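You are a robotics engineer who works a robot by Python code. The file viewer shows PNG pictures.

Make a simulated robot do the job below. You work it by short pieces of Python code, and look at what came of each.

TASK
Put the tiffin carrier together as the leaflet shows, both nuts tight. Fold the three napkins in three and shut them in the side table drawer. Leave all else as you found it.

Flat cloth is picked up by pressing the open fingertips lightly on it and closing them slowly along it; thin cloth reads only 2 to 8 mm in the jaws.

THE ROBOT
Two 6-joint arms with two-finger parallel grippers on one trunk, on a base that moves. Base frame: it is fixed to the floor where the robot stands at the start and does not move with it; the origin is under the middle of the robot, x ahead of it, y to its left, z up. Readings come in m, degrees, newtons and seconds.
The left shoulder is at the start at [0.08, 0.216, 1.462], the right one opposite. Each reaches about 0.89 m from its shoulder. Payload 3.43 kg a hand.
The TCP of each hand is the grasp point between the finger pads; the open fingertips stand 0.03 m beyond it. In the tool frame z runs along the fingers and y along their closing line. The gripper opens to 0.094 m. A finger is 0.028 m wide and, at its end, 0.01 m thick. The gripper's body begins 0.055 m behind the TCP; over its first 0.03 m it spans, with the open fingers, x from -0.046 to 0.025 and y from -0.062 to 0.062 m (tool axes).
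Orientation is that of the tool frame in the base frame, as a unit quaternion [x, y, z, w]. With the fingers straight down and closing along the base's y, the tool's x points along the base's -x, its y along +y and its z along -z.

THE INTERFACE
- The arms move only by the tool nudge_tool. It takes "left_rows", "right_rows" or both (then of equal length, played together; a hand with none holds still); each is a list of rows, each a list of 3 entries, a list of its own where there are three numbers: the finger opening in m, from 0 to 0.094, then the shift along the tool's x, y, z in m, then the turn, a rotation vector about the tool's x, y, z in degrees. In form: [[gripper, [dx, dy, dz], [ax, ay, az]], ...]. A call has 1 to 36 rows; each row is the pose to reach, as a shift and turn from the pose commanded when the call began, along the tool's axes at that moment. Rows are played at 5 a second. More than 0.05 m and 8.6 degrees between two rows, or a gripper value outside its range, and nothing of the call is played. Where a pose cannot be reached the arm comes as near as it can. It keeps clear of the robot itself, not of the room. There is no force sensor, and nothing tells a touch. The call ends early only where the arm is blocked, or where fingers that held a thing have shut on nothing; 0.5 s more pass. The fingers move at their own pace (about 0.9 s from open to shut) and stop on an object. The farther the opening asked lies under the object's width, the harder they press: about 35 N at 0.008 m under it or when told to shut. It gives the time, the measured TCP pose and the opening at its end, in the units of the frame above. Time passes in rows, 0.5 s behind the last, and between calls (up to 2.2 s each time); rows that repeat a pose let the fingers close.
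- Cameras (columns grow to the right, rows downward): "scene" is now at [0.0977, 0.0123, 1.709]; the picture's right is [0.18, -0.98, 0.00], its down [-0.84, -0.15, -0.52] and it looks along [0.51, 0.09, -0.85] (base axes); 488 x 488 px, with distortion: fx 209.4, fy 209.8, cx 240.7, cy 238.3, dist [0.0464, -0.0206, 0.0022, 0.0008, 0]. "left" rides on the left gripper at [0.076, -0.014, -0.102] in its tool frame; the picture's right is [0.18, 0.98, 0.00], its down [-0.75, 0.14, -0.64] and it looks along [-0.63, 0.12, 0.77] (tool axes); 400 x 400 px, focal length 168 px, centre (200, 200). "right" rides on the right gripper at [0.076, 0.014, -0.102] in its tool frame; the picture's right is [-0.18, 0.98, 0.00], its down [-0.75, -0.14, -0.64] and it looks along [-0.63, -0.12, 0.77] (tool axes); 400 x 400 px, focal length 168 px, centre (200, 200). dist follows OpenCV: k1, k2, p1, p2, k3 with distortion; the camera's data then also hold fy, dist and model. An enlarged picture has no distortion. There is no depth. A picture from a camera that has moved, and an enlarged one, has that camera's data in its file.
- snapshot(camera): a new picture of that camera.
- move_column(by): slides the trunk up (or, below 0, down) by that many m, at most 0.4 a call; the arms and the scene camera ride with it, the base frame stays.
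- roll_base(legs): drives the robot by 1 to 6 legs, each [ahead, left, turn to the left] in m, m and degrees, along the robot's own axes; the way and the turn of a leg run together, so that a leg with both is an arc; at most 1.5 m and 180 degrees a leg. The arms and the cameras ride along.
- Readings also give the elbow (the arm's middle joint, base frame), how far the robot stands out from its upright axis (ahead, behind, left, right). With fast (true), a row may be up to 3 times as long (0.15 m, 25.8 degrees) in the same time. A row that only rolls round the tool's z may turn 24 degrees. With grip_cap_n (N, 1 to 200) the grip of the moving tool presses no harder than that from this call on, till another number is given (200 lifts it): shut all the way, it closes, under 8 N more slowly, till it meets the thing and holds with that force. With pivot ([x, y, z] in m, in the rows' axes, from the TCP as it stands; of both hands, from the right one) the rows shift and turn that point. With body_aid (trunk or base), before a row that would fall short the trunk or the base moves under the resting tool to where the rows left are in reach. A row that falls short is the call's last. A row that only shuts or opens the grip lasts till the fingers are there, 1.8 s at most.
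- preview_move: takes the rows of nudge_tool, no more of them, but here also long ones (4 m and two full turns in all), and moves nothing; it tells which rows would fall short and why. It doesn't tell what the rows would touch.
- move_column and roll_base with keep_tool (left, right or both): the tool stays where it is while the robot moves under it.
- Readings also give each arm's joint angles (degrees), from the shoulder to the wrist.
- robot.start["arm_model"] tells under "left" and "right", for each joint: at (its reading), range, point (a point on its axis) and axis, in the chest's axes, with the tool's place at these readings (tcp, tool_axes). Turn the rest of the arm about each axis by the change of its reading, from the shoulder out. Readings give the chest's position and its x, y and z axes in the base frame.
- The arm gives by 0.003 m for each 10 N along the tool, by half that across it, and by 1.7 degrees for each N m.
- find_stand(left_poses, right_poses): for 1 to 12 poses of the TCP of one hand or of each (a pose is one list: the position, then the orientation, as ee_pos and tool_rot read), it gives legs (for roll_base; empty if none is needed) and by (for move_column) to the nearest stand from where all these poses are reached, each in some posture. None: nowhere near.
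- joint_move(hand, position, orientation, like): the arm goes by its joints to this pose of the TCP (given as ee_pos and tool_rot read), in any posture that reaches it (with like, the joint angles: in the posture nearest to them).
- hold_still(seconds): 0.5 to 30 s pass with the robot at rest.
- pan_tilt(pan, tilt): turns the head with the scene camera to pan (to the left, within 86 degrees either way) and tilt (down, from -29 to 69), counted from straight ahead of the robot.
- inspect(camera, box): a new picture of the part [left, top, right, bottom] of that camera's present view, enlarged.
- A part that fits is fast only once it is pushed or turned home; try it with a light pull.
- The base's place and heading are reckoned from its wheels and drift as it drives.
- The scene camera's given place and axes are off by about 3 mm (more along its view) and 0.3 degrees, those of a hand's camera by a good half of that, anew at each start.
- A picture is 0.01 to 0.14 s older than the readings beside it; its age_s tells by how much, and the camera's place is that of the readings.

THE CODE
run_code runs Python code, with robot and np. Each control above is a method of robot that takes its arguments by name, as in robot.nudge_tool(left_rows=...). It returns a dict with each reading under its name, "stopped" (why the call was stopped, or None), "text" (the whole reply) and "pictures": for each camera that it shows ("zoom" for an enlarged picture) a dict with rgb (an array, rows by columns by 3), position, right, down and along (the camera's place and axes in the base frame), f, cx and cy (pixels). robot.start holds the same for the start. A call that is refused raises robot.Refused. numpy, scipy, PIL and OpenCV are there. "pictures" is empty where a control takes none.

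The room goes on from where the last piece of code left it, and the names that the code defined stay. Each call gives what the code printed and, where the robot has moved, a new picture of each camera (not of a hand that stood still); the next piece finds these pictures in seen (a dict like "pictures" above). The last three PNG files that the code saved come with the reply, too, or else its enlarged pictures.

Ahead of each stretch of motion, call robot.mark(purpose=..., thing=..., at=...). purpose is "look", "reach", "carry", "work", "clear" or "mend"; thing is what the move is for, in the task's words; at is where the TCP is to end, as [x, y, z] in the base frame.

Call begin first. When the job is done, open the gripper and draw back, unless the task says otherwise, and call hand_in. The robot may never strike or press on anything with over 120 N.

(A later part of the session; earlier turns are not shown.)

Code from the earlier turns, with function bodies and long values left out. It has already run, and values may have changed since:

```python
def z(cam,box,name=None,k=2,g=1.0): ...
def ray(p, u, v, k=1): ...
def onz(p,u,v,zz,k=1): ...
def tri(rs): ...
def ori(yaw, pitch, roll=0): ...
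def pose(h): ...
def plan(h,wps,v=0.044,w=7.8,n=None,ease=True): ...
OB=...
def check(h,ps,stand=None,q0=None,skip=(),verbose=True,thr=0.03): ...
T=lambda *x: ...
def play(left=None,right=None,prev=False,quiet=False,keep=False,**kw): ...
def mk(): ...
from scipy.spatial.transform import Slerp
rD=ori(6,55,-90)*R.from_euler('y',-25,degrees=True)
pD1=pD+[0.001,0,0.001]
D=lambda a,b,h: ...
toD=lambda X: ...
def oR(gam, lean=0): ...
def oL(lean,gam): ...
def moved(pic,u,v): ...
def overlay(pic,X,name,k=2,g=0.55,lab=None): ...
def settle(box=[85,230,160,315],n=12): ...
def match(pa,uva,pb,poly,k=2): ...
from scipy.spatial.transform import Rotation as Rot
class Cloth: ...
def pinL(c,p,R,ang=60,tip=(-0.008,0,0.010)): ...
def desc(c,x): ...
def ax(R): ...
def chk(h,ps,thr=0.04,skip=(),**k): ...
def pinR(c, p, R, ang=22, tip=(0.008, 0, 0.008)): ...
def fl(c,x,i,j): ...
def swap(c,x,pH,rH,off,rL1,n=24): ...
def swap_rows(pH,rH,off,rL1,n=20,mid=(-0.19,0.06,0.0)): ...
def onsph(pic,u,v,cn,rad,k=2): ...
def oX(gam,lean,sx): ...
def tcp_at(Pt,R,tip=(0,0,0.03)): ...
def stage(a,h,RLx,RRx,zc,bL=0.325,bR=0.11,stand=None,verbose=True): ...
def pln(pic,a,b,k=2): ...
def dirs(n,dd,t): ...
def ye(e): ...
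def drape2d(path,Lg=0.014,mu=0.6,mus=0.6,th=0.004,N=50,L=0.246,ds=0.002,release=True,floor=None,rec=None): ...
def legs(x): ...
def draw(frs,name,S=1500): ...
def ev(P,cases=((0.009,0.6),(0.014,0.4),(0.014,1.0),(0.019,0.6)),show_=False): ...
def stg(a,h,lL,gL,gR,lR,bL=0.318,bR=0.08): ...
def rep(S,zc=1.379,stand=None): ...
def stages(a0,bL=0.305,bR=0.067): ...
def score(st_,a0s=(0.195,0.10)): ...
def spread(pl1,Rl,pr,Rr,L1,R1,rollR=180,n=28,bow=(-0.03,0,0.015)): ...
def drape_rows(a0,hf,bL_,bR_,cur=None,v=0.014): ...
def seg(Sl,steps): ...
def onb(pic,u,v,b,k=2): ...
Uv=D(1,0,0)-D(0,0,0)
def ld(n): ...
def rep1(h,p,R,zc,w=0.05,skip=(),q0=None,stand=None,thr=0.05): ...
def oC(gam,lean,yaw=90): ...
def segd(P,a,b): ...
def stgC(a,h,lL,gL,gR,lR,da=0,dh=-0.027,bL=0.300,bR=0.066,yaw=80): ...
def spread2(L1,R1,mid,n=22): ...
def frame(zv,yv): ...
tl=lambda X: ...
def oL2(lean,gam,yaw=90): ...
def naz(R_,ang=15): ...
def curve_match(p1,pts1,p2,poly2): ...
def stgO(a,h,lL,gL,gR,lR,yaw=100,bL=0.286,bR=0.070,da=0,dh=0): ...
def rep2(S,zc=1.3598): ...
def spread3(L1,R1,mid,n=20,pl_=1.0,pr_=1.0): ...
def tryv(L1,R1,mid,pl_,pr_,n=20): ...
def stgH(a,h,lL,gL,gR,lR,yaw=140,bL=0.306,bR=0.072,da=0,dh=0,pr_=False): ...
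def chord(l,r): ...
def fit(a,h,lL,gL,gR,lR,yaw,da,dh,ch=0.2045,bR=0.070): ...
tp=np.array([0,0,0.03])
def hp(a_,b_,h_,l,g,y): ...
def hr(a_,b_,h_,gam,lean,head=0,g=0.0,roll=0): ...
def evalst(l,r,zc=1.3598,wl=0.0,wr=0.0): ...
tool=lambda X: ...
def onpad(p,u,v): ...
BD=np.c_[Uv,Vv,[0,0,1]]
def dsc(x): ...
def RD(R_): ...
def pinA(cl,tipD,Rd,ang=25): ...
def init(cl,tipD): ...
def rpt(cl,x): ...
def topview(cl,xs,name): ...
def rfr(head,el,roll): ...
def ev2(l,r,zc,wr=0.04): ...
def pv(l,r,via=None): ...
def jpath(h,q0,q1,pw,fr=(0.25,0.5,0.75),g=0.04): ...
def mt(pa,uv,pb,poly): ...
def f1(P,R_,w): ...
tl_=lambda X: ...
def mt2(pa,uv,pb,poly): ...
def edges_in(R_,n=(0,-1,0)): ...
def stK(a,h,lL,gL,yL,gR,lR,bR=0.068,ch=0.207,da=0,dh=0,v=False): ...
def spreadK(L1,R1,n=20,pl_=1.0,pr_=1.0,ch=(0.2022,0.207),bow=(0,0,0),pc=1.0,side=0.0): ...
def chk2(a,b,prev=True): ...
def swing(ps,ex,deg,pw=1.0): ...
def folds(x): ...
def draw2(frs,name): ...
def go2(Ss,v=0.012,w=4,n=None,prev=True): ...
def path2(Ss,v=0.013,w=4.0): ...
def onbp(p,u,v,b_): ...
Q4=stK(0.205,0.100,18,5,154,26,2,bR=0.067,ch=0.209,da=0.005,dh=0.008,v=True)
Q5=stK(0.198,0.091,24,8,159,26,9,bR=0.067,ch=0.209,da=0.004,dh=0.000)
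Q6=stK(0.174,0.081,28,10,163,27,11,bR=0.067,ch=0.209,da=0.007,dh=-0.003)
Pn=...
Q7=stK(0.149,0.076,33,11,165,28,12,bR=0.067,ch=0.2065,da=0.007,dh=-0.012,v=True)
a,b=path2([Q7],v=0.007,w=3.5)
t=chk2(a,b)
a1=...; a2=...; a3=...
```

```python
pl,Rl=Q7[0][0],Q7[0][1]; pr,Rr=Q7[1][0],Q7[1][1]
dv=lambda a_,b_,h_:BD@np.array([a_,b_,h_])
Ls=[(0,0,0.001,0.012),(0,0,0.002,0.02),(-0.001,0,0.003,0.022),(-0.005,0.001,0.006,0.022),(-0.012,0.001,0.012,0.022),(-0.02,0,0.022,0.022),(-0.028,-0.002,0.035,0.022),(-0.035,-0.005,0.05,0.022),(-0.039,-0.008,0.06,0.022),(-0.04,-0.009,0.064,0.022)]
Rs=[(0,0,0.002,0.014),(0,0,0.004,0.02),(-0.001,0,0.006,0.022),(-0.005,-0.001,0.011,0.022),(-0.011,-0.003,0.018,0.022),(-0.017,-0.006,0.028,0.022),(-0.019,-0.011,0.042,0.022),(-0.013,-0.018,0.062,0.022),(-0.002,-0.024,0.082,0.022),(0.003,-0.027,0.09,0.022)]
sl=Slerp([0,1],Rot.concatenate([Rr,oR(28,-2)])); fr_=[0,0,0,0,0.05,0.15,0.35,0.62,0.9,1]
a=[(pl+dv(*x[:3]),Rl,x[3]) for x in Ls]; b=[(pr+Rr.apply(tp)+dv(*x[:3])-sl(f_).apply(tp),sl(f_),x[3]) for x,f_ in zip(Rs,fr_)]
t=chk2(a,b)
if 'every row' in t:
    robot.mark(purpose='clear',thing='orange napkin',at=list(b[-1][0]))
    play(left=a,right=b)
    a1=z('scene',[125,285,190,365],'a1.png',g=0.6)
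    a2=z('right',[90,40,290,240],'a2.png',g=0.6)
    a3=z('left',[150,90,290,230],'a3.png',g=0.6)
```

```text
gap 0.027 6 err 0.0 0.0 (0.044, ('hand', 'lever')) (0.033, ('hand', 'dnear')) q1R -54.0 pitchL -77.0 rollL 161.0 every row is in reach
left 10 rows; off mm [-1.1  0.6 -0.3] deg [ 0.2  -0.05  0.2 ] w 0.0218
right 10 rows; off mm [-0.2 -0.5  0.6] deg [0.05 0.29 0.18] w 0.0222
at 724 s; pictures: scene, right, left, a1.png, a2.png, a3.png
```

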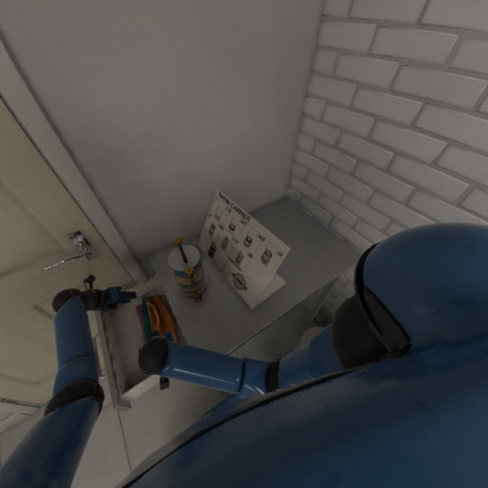

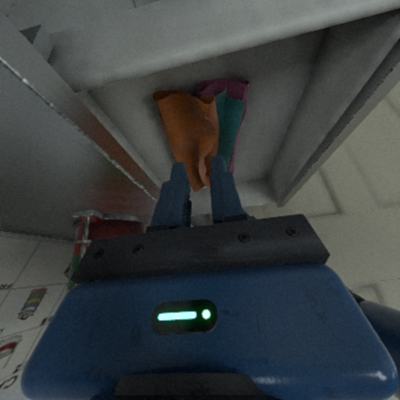

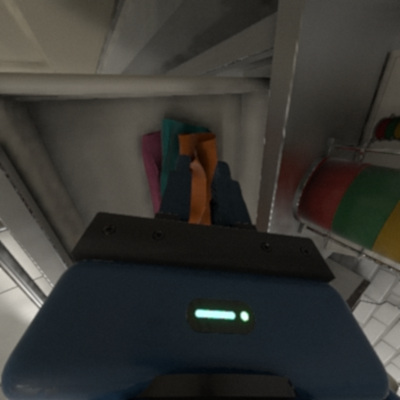

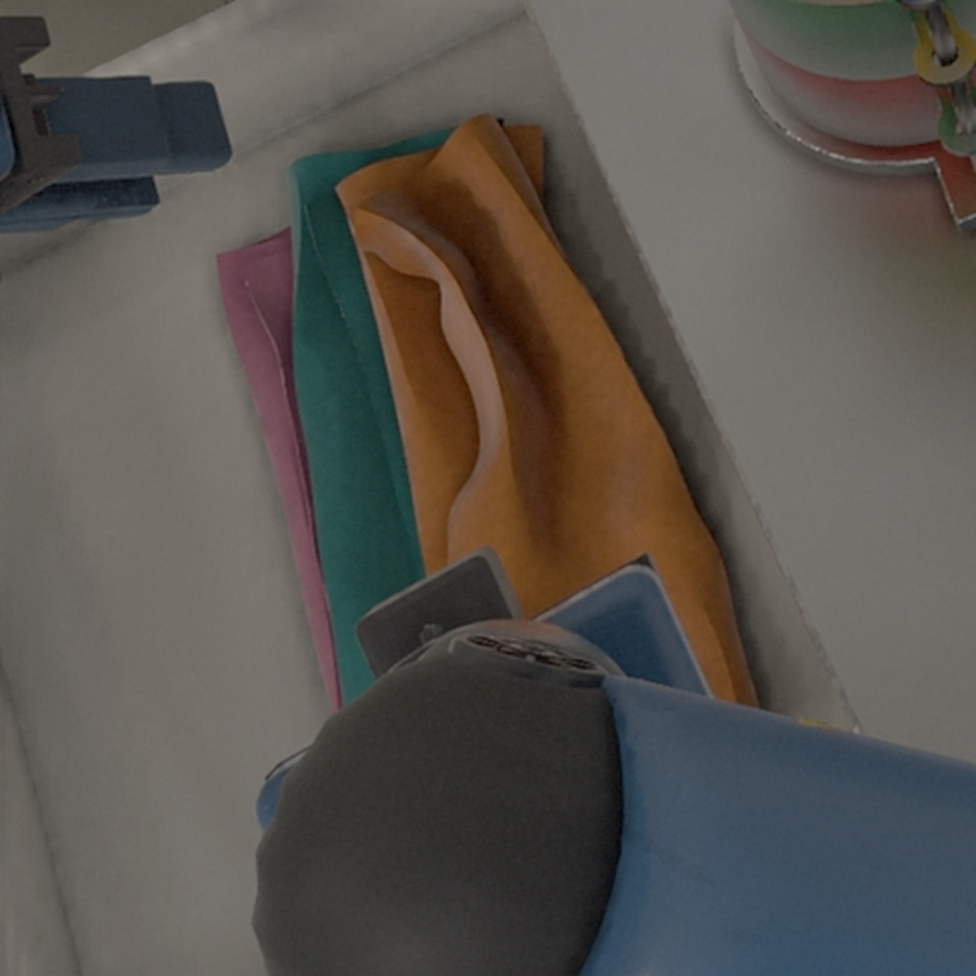

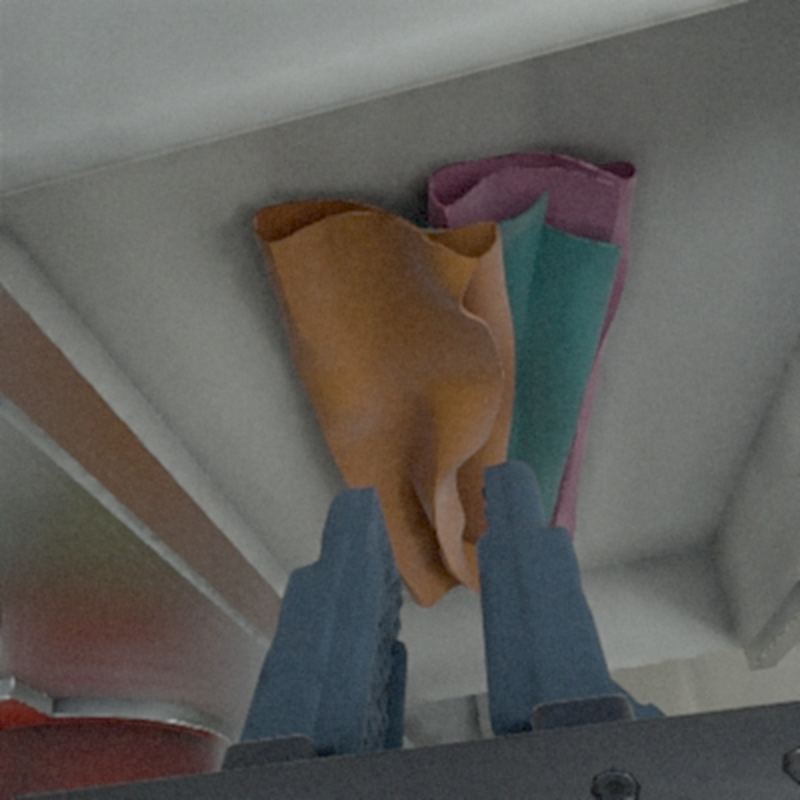

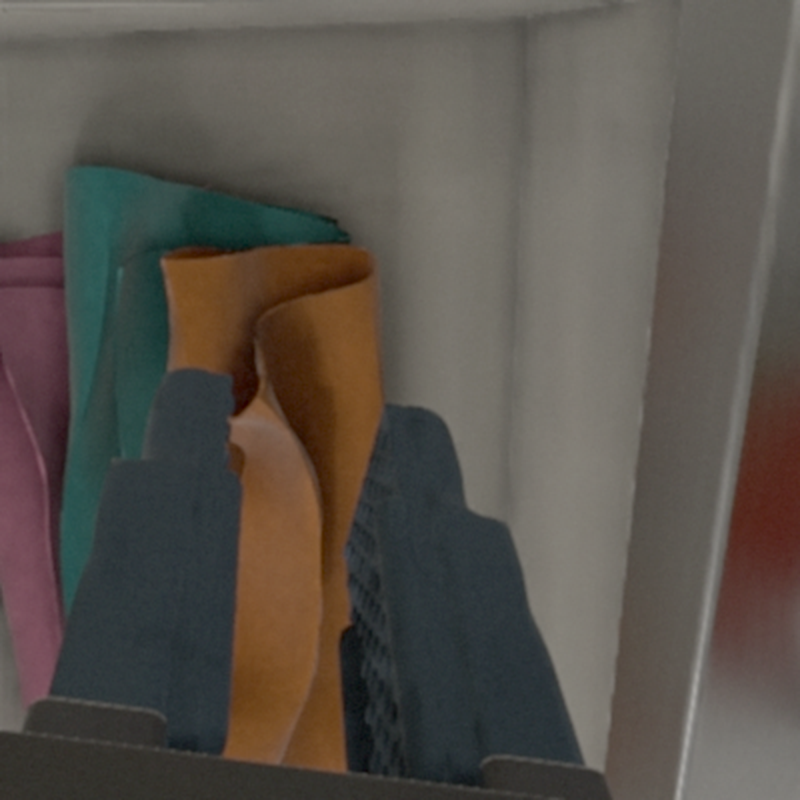

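```python
a1=z('scene',[137,290,175,328],'a1.png',g=0.6)
a2=z('right',[150,85,250,195],'a2.png',g=0.6)
a3=z('left',[170,120,235,200],'a3.png',g=0.6)
```

```text
at 724 s; pictures: a1.png, a2.png, a3.png
```

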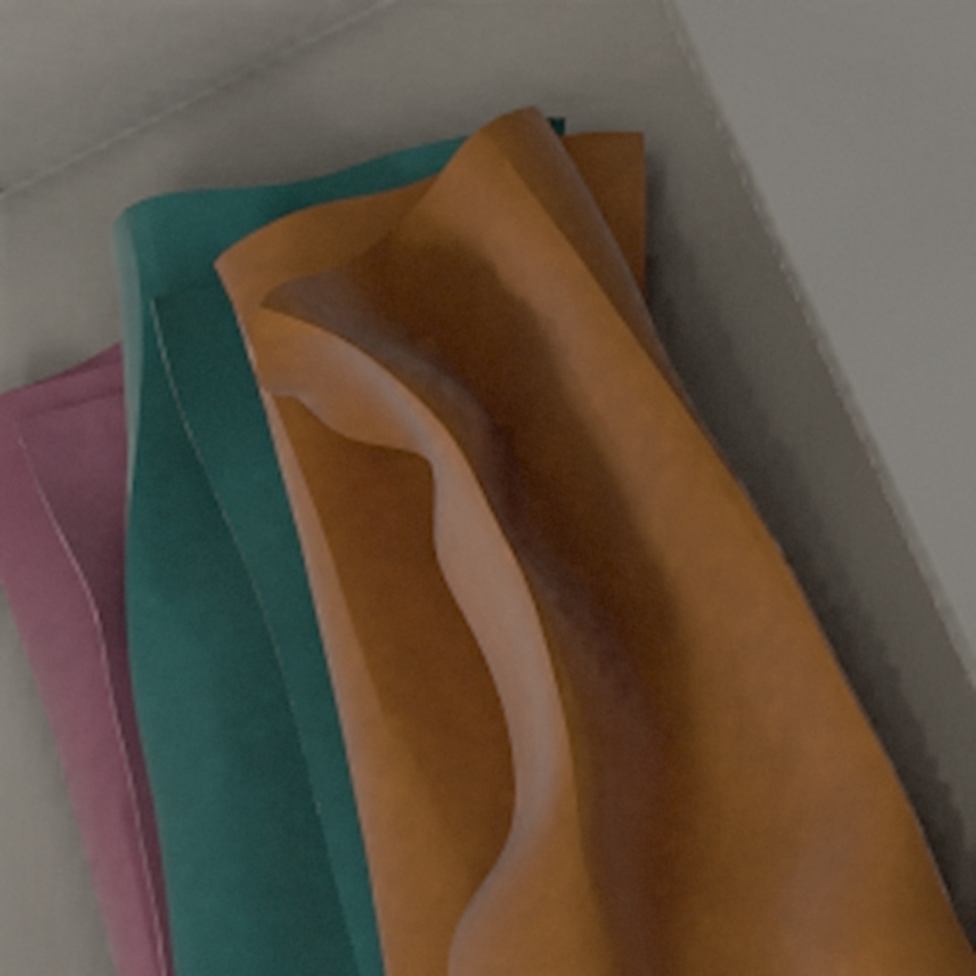

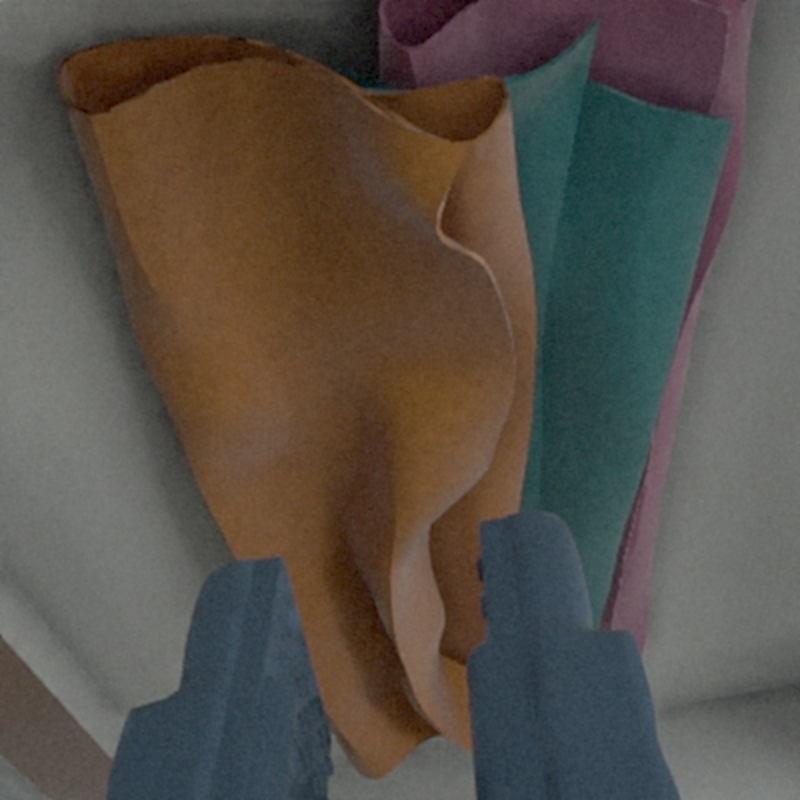

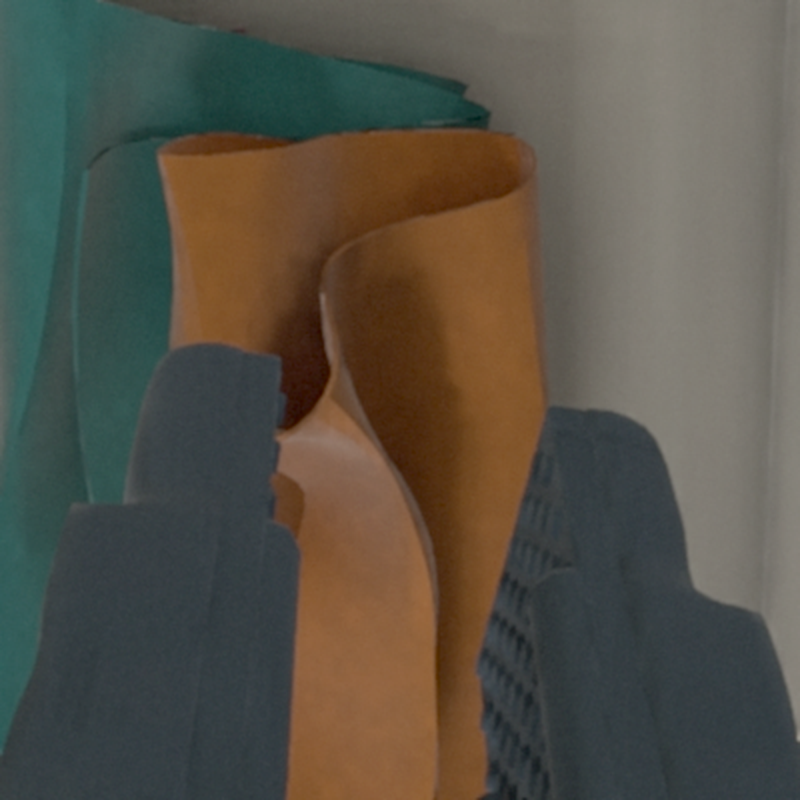

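```python
for nm,obs in (('ridge end',[(a1,262,303),(a3,332,385)]),('valley far',[(a1,345,270),(a3,335,258)]),('F2far',[(a1,530,107),(a3,533,160)]),('F1far',[(a1,216,263),(a3,158,153)]),('K0?',[(a1,265,390),(a3,270,440)])):
    X,e=T(*obs); print(nm,toD(X),np.round(e,4))
def mt3(pa,uv,pb,poly):
    poly=np.array(poly,float); P=np.vstack([np.linspace(poly[i],poly[i+1],12) for i in range(len(poly)-1)]); ra=ray(pa,*uv,2)
    es=[tri([ra,ray(pb,*q,2)]) for q in P]; ee=np.array([x[1][0] for x in es])
    for i in range(len(ee)):
        if ee[i]<0.0015 and (i==0 or ee[i]<=ee[i-1]) and (i==len(ee)-1 or ee[i]<ee[i+1]): print(uv,P[i].round(),toD(es[i][0]).round(4),round(ee[i],4))
ridgeL=[(332,385),(360,430),(400,490),(425,545),(437,620),(436,720),(433,800)]
for uv in [(340,335),(420,400),(480,495),(535,600),(570,750)]: mt3(a1,uv,a3,ridgeL)
edgeR=[(465,145),(445,195),(438,235),(480,260),(505,310),(514,360),(503,420),(485,470),(435,515),(428,545),(443,610),(440,660),(448,700)]
print('free edge')
for uv in [(432,460),(440,560),(490,670),(515,780),(510,850),(460,920)]: mt3(a1,uv,a2,edgeR)
print('K3 / near', [onbp(a2,u,v,0.066).round(3) for u,v in [(60,75),(100,112),(200,70),(280,55),(370,100),(465,143)]])
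```

```text
ridge end [0.1555 0.2795 0.0499] [0.002 0.002]
valley far [0.1677 0.2909 0.0307] [0.001 0.001]
F2far [0.2037 0.3006 0.0319] [0.003 0.003]
F1far [0.1472 0.308  0.0238] [0.0025 0.0025]
K0? [0.1502 0.2707 0.0398] [0.0014 0.0014]
(420, 400) [364. 435.] [0.1713 0.2632 0.0272] 0.0
(420, 400) [400. 490.] [0.1718 0.2571 0.0364] 0.0006
(480, 495) [437. 620.] [0.1756 0.2349 0.0375] 0.0002
(535, 600) [436. 727.] [0.1768 0.2145 0.0334] 0.0001
free edge
(432, 460) [472. 255.] [ 0.1165  0.537  -0.4465] 0.0001
(432, 460) [449. 503.] [ 0.1563  0.3217 -0.0891] 0.0002
(432, 460) [439. 592.] [ 0.1639  0.2812 -0.0221] 0.0001
(432, 460) [443. 610.] [ 0.1642  0.2748 -0.0109] 0.001
(432, 460) [440. 660.] [0.1672 0.2573 0.0181] 0.0013
(440, 560) [476. 258.] [ 0.1191  0.4598 -0.3611] 0.0004
(440, 560) [449. 503.] [ 0.1551  0.2844 -0.0605] 0.0003
(440, 560) [440. 598.] [0.1622 0.2479 0.0023] 0.0001
(440, 560) [443. 610.] [0.1624 0.2443 0.0089] 0.0005
(440, 560) [440. 660.] [0.1652 0.2292 0.035 ] 0.0007
(490, 670) [461. 249.] [ 0.1291  0.3881 -0.2922] 0.0003
(490, 670) [430. 537.] [ 0.1617  0.2301 -0.0081] 0.0
(490, 670) [428. 545.] [ 0.1624  0.2274 -0.0034] 0.0001
(515, 780) [465. 145.] [ 0.1135  0.4184 -0.4006] 0.0012
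(515, 780) [457. 246.] [ 0.1333  0.325  -0.2252] 0.0001
(515, 780) [428. 545.] [0.1617 0.1942 0.0202] 0.0007
(510, 850) [465. 251.] [ 0.1324  0.2895 -0.1831] 0.0003
(510, 850) [432. 526.] [0.1585 0.1809 0.0246] 0.0
(510, 850) [429. 551.] [0.16   0.1748 0.0363] 0.0001
(460, 920) [489. 278.] [ 0.1273  0.253  -0.128 ] 0.0001
(460, 920) [471. 482.] [0.1468 0.1793 0.015 ] 0.0001
(460, 920) [448. 700.] [0.1588 0.1354 0.1   ] 0.0006
K3 / near [array([ 0.208,  0.066, -0.004]), array([0.2  , 0.066, 0.008]), array([0.182, 0.066, 0.004]), array([0.167, 0.066, 0.005]), array([0.153, 0.066, 0.022]), array([0.139, 0.066, 0.037])]
at 724 s; pictures: none, as the robot has not moved
```

```python
for b_ in (0.075,0.09,0.105,0.12): print(b_,[onbp(a2,u,v,b_).round(3)[[0,2]] for u,v in [(445,195),(438,235),(480,260),(514,360)]])
def hpw(a_,b_,h_,l,g,y,w): x=hp(a_,b_,h_,l,g,y); return (x[0],x[1],w)
for L_ in [(0.16,0.243,0.028,8,0,90),(0.16,0.243,0.028,5,3,90),(0.16,0.243,0.028,12,2,95)]:
  for R_ in [(0.148,0.09,0.033,12,-5),(0.148,0.09,0.033,20,-10),(0.148,0.09,0.033,10,-15)]:
    ql,el,qr,er,g,cl,who=evalst(hpw(*L_,0.045),hr(*R_),wl=0.045,wr=0.0); print(L_[3:],R_[3:],ql.round(),round(el,4),qr.round(),round(er,4),g,cl,who)
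```

```text
0.075 [array([0.143, 0.037]), array([0.146, 0.045]), array([0.14 , 0.053]), array([0.138, 0.075])]
0.09 [array([0.143, 0.019]), array([0.145, 0.029]), array([0.139, 0.037]), array([0.136, 0.061])]
0.105 [array([0.142, 0.001]), array([0.145, 0.012]), array([0.138, 0.021]), array([0.135, 0.047])]
0.12 [array([ 0.142, -0.016]), array([ 0.145, -0.005]), array([0.137, 0.005]), array([0.134, 0.034])]
(8, 0, 90) (12, -5) [ -8.  40.   0.  30.   8. -68.  99.] 0.0 [-41.  17.   0.  69.  -4. -73.  39.] 0.0 0.017 0.034 rhand-table
(8, 0, 90) (20, -10) [ -8.  40.   0.  30.   8. -68.  99.] 0.0 [-42.  11.   0.  75.  -5. -64.  41.] 0.0 0.043 0.025 rhand-table
(8, 0, 90) (10, -15) [ -8.  40.   0.  30.   8. -68.  99.] 0.0 [-36.  14.   0.  72.   7. -69.  33.] 0.0 0.048 0.016 rhand-table
(5, 3, 90) (12, -5) [-10.  36.   0.  37.   4. -69. 102.] 0.0 [-41.  17.   0.  69.  -4. -73.  39.] 0.0 0.002 0.033 lhand-table
(5, 3, 90) (20, -10) [-10.  36.   0.  37.   4. -69. 102.] 0.0 [-42.  11.   0.  75.  -5. -64.  41.] 0.0 0.028 0.025 rhand-table
(5, 3, 90) (10, -15) [-10.  36.   0.  37.   4. -69. 102.] 0.0 [-36.  14.   0.  72.   7. -69.  33.] 0.0 0.034 0.016 rhand-table
(12, 2, 95) (12, -5) [ -7.  36.   0.  36.  12. -69. 102.] 0.0 [-41.  17.   0.  69.  -4. -73.  39.] 0.0 0.017 0.034 rhand-table
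(12, 2, 95) (20, -10) [ -7.  36.   0.  36.  12. -69. 102.] 0.0 [-42.  11.   0.  75.  -5. -64.  41.] 0.0 0.042 0.025 rhand-table
(12, 2, 95) (10, -15) [ -7.  36.   0.  36.  12. -69. 102.] 0.0 [-36.  14.   0.  72.   7. -69.  33.] 0.0 0.052 0.016 rhand-table
at 724 s; pictures: none, as the robot has not moved
```

```python
Lw=[hpw(0.160,0.262,0.095,20,5,135,0.035),hpw(0.183,0.246,0.064,10,1,106,0.042),hpw(0.178,0.245,0.045,9,0,104,0.042),hpw(0.163,0.245,0.029,9,0,104,0.042)]
pR=plan('right',[(D(0.24,0.02,0.235),ori(100,32,0),0.035),(np.array([0.70,-0.086,0.98]),ori(100,35,0),0.049)],v=0.03)
pL=plan('left',Lw,v=0.012,w=7); 
n=len(pL); pR=pR+[pR[-1]]*(n-len(pR)); print(n)
t=chk2(pL,pR); check('left',pL); check('right',pR,thr=0.05)
if 'every row' in t:
    robot.mark(purpose='work',thing='orange napkin',at=list(Lw[-1][0]))
    play(left=pL,right=pR,keep=True)
    a1=z('scene',[125,285,190,365],'a1.png',g=0.6)
    a2=z('right',[235,20,365,190],'a2.png',g=0.6)
    a3=z('left',[110,100,300,290],'a3.png',g=0.6)
```

```text
15
gap 0.064 0 err 0.0 0.0 (0.038, ('hand', 'table')) (0.051, ('hand', 'table')) q1R -50.0 pitchL -80.0 rollL 159.0 every row is in reach
left 15 rows, ik err 0.0 q end [ -8.  40.   0.  29.   9. -68. 112.] min [-10.  30.   0.  29.   9. -80. 112.] max [  5.  40.   0.  57.  32. -68. 159.] step 5.0
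   near: {}
right 15 rows, ik err 0.0 q end [-27. -22.   0. 144. -11. -89.  17.] min [-50. -22.   0. 104. -19. -92.  17.] max [-27.   3.   0. 144. -11. -85.  44.] step 6.0
   near: {}
left 15 rows; off mm [0.7 0.5 1. ] deg [-0.03 -0.32 -0.06] w 0.041
right 15 rows; off mm [-0.5 -0.7  0.7] deg [-0.37 -0.23  0.06] w 0.0484
at 728 s; pictures: scene, right, left, a1.png, a2.png, a3.png
```

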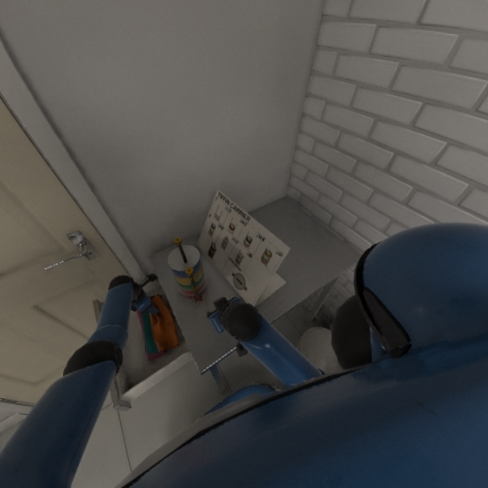

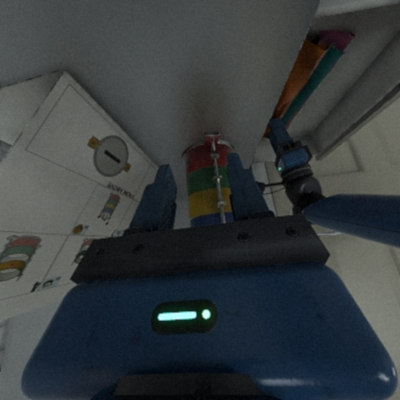

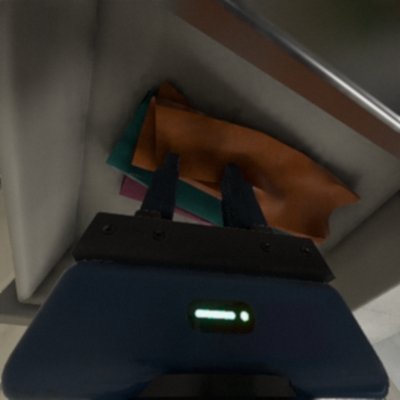

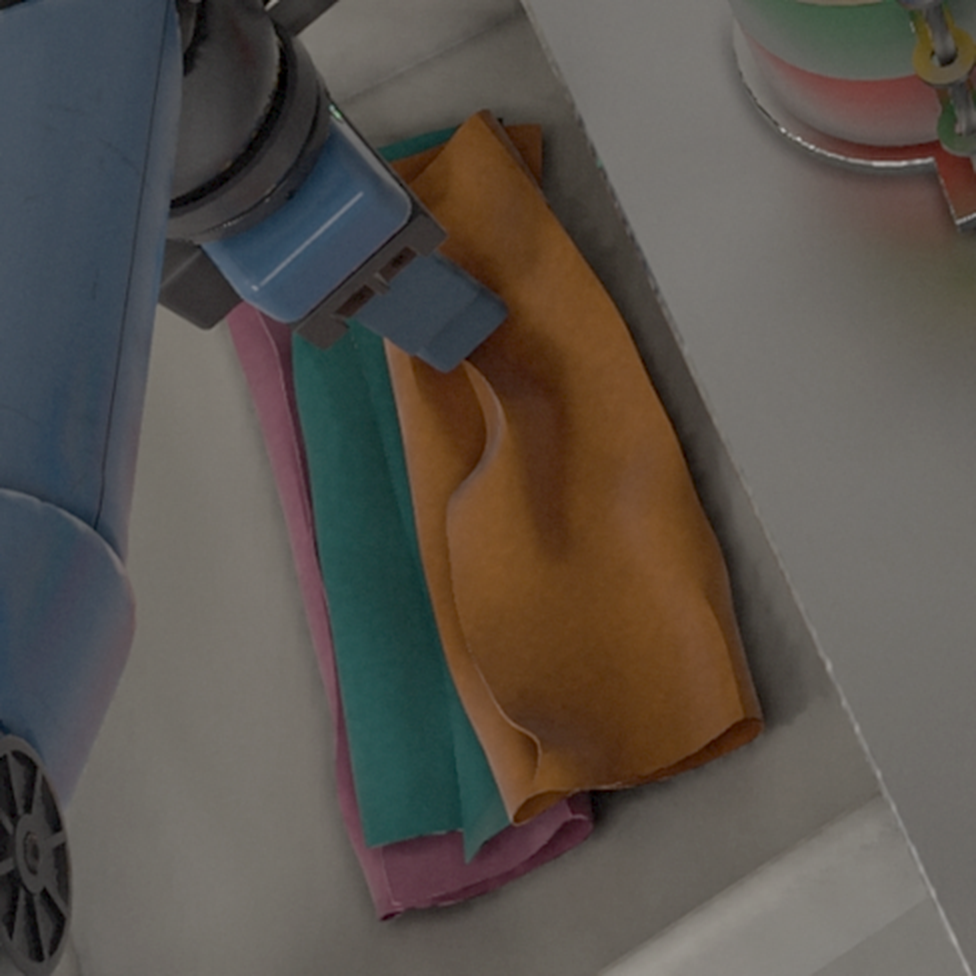

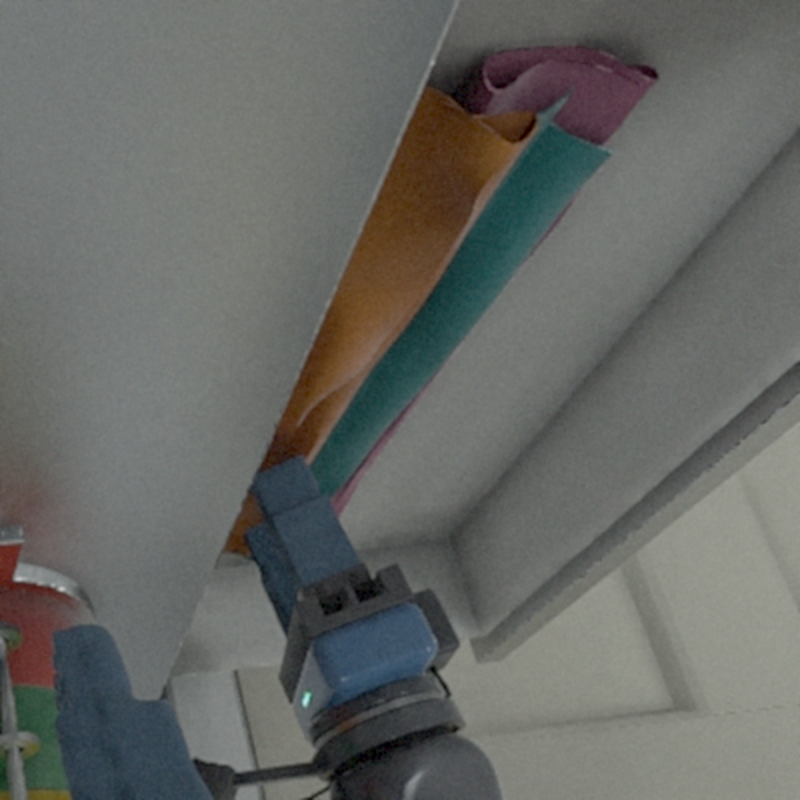

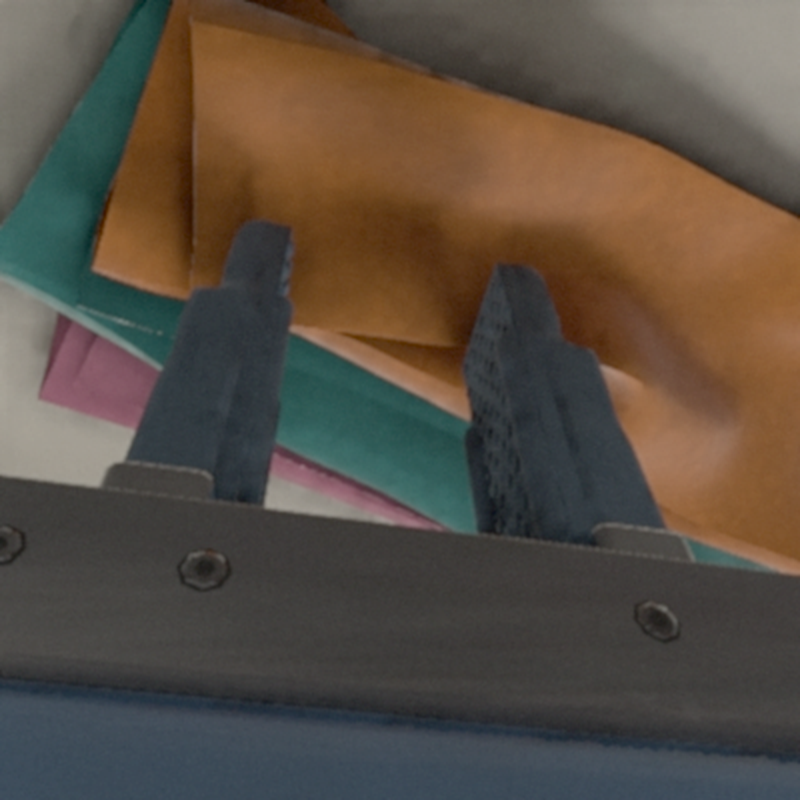

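```python
print(dsc(rD),dsc(pD1),dsc(pD1-0.268*Uv))
Lw=[hpw(0.161,0.245,0.05,10,0,104,0.042),hpw(0.135,0.235,0.10,15,2,102,0.04),hpw(0.085,0.215,0.14,22,3,100,0.035)]
pL=plan('left',Lw,v=0.016,w=7); check('left',pL)
robot.mark(purpose='clear',thing='orange napkin',at=list(Lw[-1][0]))
play(left=pL)
settle([125,285,190,365])
a1=z('scene',[125,285,190,365],'a1.png',g=0.6)
a2=z('right',[235,20,365,190],'a2.png',g=0.6)
a3=z('left',[130,70,310,250],'a3.png',g=0.6)
```

```text
x[ 0.34 -0.91 -0.24] y[-0.57  0.   -0.82] z[ 0.75  0.42 -0.52] [0.516 0.089 0.738] D[0.198 0.167 0.038] [0.25  0.059 0.738] D[-0.07   0.167  0.038]
left 11 rows, ik err 0.0 q end [  6.  23.   0.  77.  22. -97. 102.] min [ -8.  23.   0.  34.  10. -97. 102.] max [  6.  38.   0.  77.  22. -71. 113.] step 7.0
   near: {}
left 11 rows; off mm [ 0.6 -0.1  0.2] deg [ 0.17 -0.03 -0.08] w 0.0347
0
at 730 s; pictures: scene, left, a1.png, a2.png, a3.png
```

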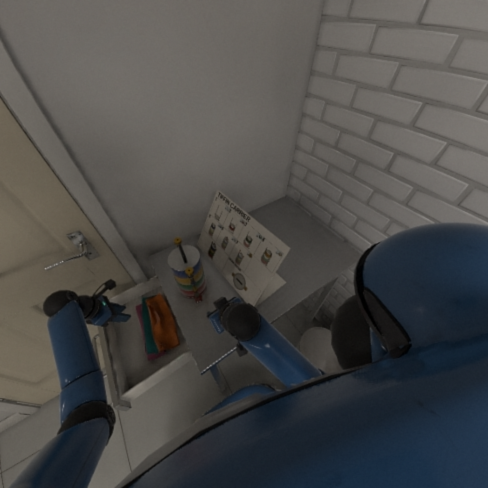

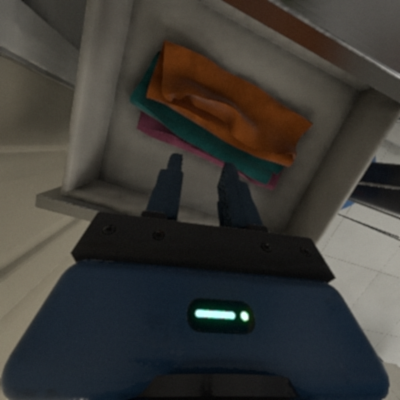

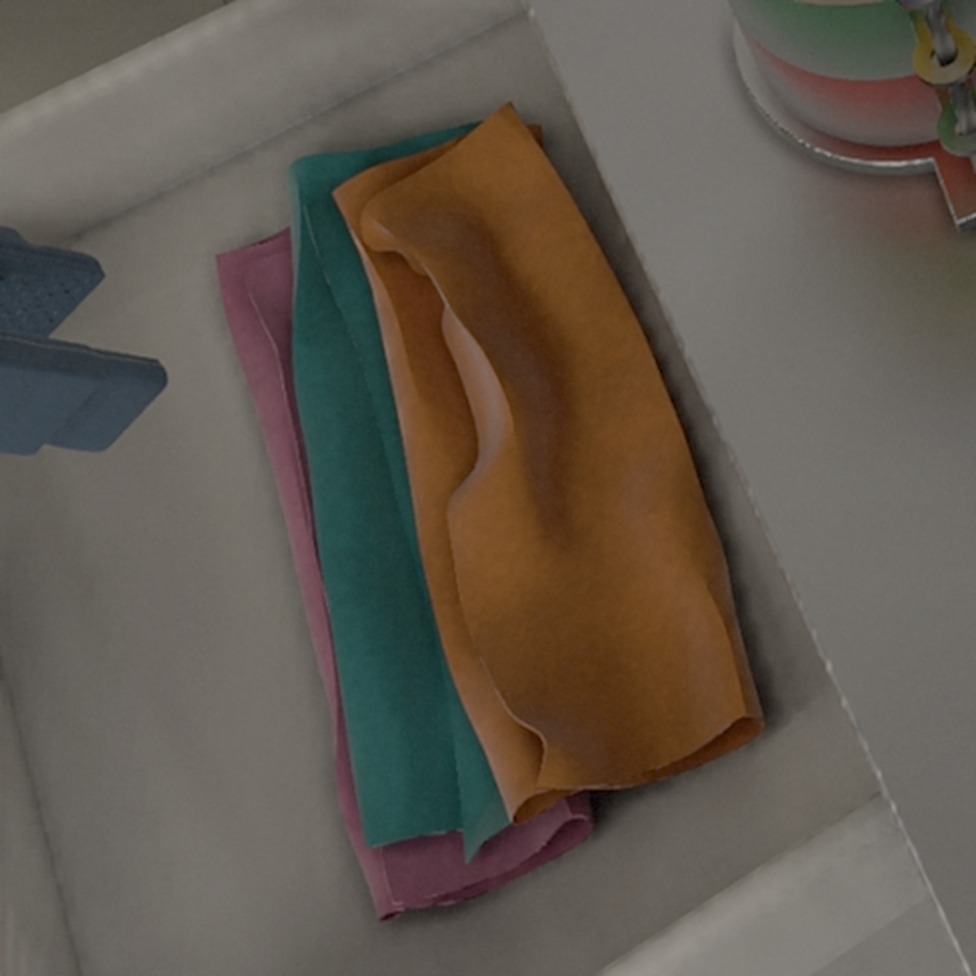

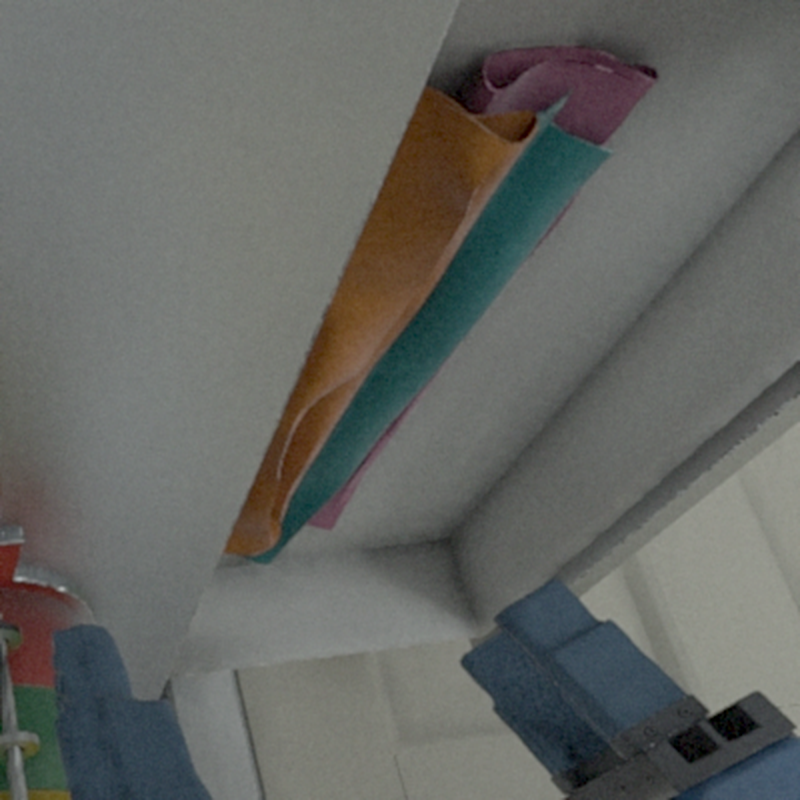

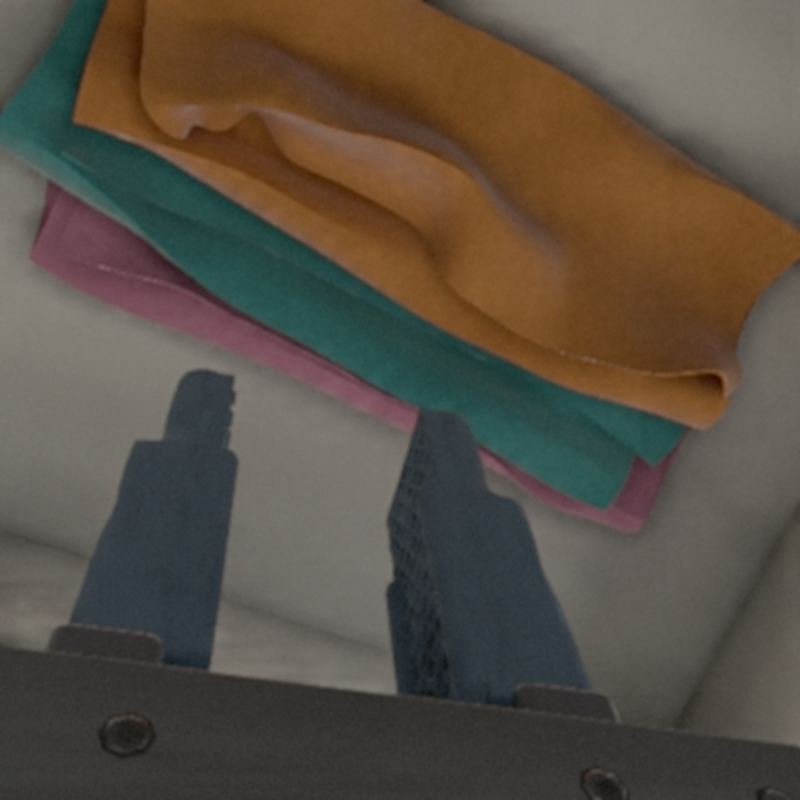

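```python
a3w=z('left',[145,30,325,210],'a3.png',g=0.6)
for nm,obs in (('F1far',[(a1,333,191),(a3,75,122)]),('K0',[(a1,385,248),(a3,185,138)]),('F1near',[(a1,513,824),(a3,708,428)]),('curl',[(a1,543,740),(a3,724,378)])):
    X,e=T(*obs); print(nm,toD(X),np.round(e,4))
rid=[(150,105),(200,105),(250,108),(300,115),(350,130),(420,148),(470,175),(520,225)]
for uv in [(420,262),(447,305),(480,350),(505,400),(513,440)]: mt3(a1,uv,a3,rid)
print('F2far',toD(onz(a1,511,102,0.735,2)),'K1',toD(onz(a1,541,126,0.72,2)),'F2near',toD(onz(a1,763,722,0.712,2)),'mid',toD(onz(a1,680,410,0.72,2)))
```

```text
F1far [0.1456 0.3049 0.0264] [0.0036 0.0036]
K0 [0.154  0.2727 0.0265] [0.0042 0.0042]
F1near [0.1307 0.0664 0.0273] [0.0016 0.0016]
curl [0.1474 0.0786 0.0408] [0.003 0.003]
(420, 262) [182. 105.] [0.1635 0.2773 0.0036] 0.0
(420, 262) [200. 105.] [0.1641 0.2709 0.0133] 0.0007
(447, 305) [286. 113.] [0.1688 0.2435 0.0244] 0.0001
(447, 305) [300. 115.] [0.1689 0.2396 0.0302] 0.0007
(480, 350) [350. 130.] [0.1727 0.2231 0.0208] 0.0002
(505, 400) [425. 150.] [0.1747 0.1987 0.0252] 0.0001
(513, 440) [470. 175.] [0.1727 0.1825 0.0278] 0.0002
F2far [0.2149 0.3006 0.035 ] K1 [0.22   0.2948 0.02  ] F2near [0.2076 0.0574 0.012 ] mid [0.2235 0.1647 0.02  ]
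at 730 s; pictures: a3.png
```

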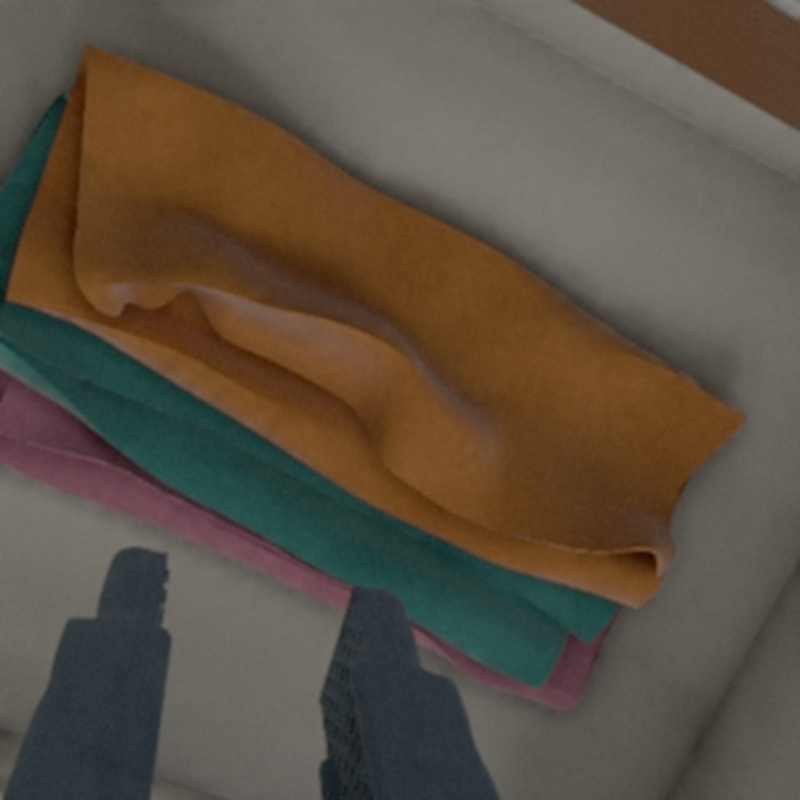

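```python
pO=pD1-0.268*Uv
for zc in (1.3598,1.31,1.26):
    print(zc,rep1('left',pO-rD.apply([0,0,0.05]),rD,zc,w=0.035,q0=[20,20,0,80,50,-60,60]),rep1('left',pO,rD,zc,w=0.03,q0=[20,20,0,80,50,-60,60]),rep1('left',pD1,rD,zc,w=0.03,q0=[0,30,0,60,50,-60,60],skip=('dfront','dnear','dfar','dbar')))
b_=OB['dbar']; print(toD(b_[0]),b_[2]); b_=OB['dfront']; print(toD(b_[0]),b_[2])
a1=z('scene',[70,290,150,420],'a1.png',g=0.7)
```

```text
1.3598 (array([ 41.,  23.,   0.,  42.,  58., -84., -42.]), 0.0, {'hand-dfront': 0.036, 'hand-dbar': 0.02}) (array([ 36.,  28.,   0.,  28.,  62., -75., -48.]), 0.0, {'hand-dfront': 0.0, 'hand-dbar': 0.003}) (array([ -1.,  10.,   0.,  56.,  69., -49., -23.]), 0.0, {})
1.31 (array([ 41.,  17.,   0.,  60.,  58., -91., -32.]), 0.0, {'hand-dfront': 0.036, 'hand-dbar': 0.02}) (array([ 36.,  19.,   0.,  53.,  59., -83., -34.]), 0.0, {'hand-dfront': 0.0, 'hand-dbar': 0.003}) (array([ -1.,   6.,   0.,  71.,  61., -54., -10.]), 0.0, {})
1.26 (array([ 41.,  15.,   0.,  73.,  58., -96., -23.]), 0.0, {'hand-dfront': 0.036, 'hand-dbar': 0.02}) (array([ 36.,  15.,   0.,  68.,  59., -89., -24.]), 0.0, {'hand-dfront': 0.0, 'hand-dbar': 0.003}) (array([ -1.,   3.,   0.,  83.,  55., -59.,  -0.]), 0.0, {})
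[-0.06   0.18   0.031] [0.01  0.09  0.009]
[-0.014  0.182  0.04 ] [0.014 0.205 0.052]
at 730 s; pictures: a1.png
```

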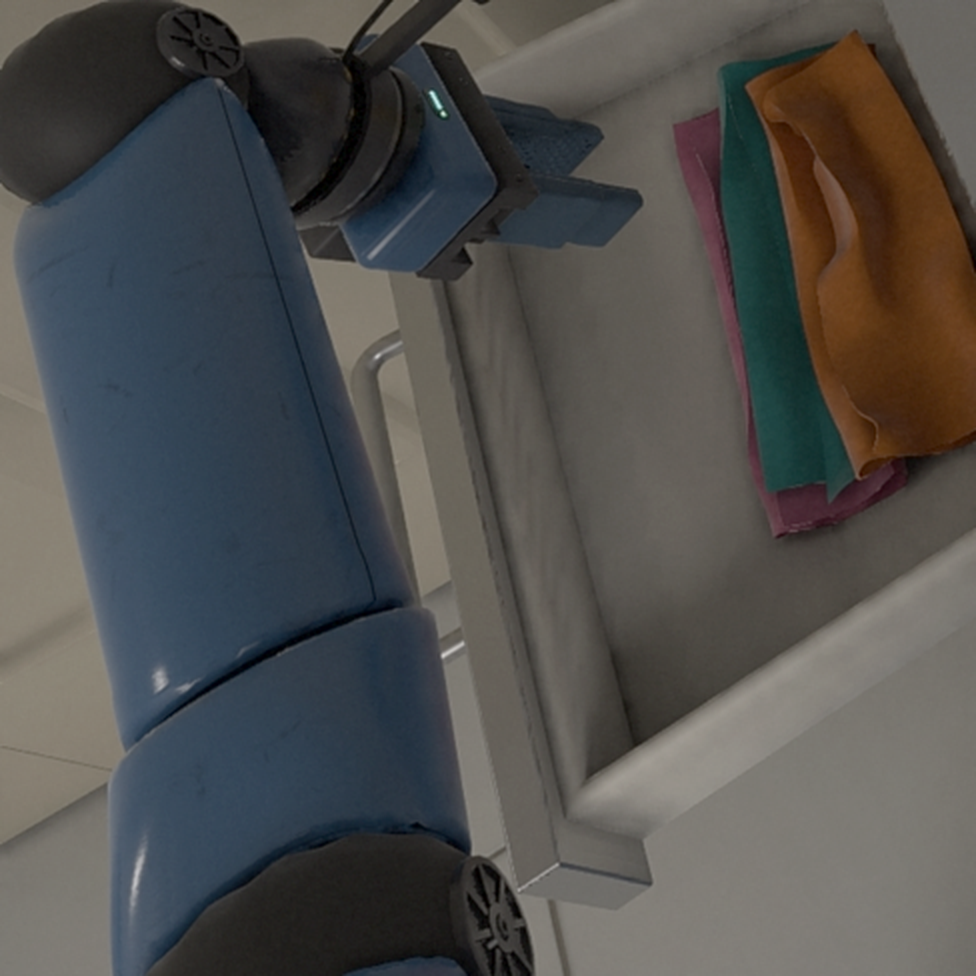

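```python
print([toD(onz(a1,u,v,0.731,2)).round(3) for u,v in [(367,385),(380,460),(398,545)]])
rF=rD*Rot.from_euler('z',180,degrees=True); pl,Rl=pose('left'); sl=Slerp([0,1],Rot.concatenate([Rl,rF]))
pre=pO-rF.apply([0,0,0.055])
Lw=[(D(-0.02,0.18,0.165),sl(0.45),0.035),(D(-0.10,0.15,0.115),sl(0.85),0.035),(pre,rF,0.035)]
pL=plan('left',Lw,v=0.022,w=6); check('left',pL,thr=0.05); t=play(left=pL,prev=True)['text']
if 'every row' in t:
    robot.mark(purpose='reach',thing='side table drawer',at=list(pO))
    play(left=pL)
    a1=z('scene',[70,300,150,420],'a1.png',g=0.7)
    a3=z('left',[60,40,340,280],'a3.png',g=0.7)
```

```text
[array([-0.063,  0.248,  0.031]), array([-0.064,  0.206,  0.031]), array([-0.063,  0.16 ,  0.031])]
left 18 rows, ik err 0.0 q end [ 42.  22.   0.  43.  58. -85. 138.] min [   7.   19.    0.   43.   24. -100.  103.] max [ 42.  22.   0.  77.  58. -85. 139.] step 6.0
   near: {('hand', 'dfront'): (0.03, 8), ('hand', 'dbar'): (0.022, 17)}
18 rows: every row is in reach
left 18 rows; off mm [-0.1  0.3  1.1] deg [-0.27 -0.08 -0.09] w 0.0347
at 734 s; pictures: scene, left, a1.png, a3.png
```

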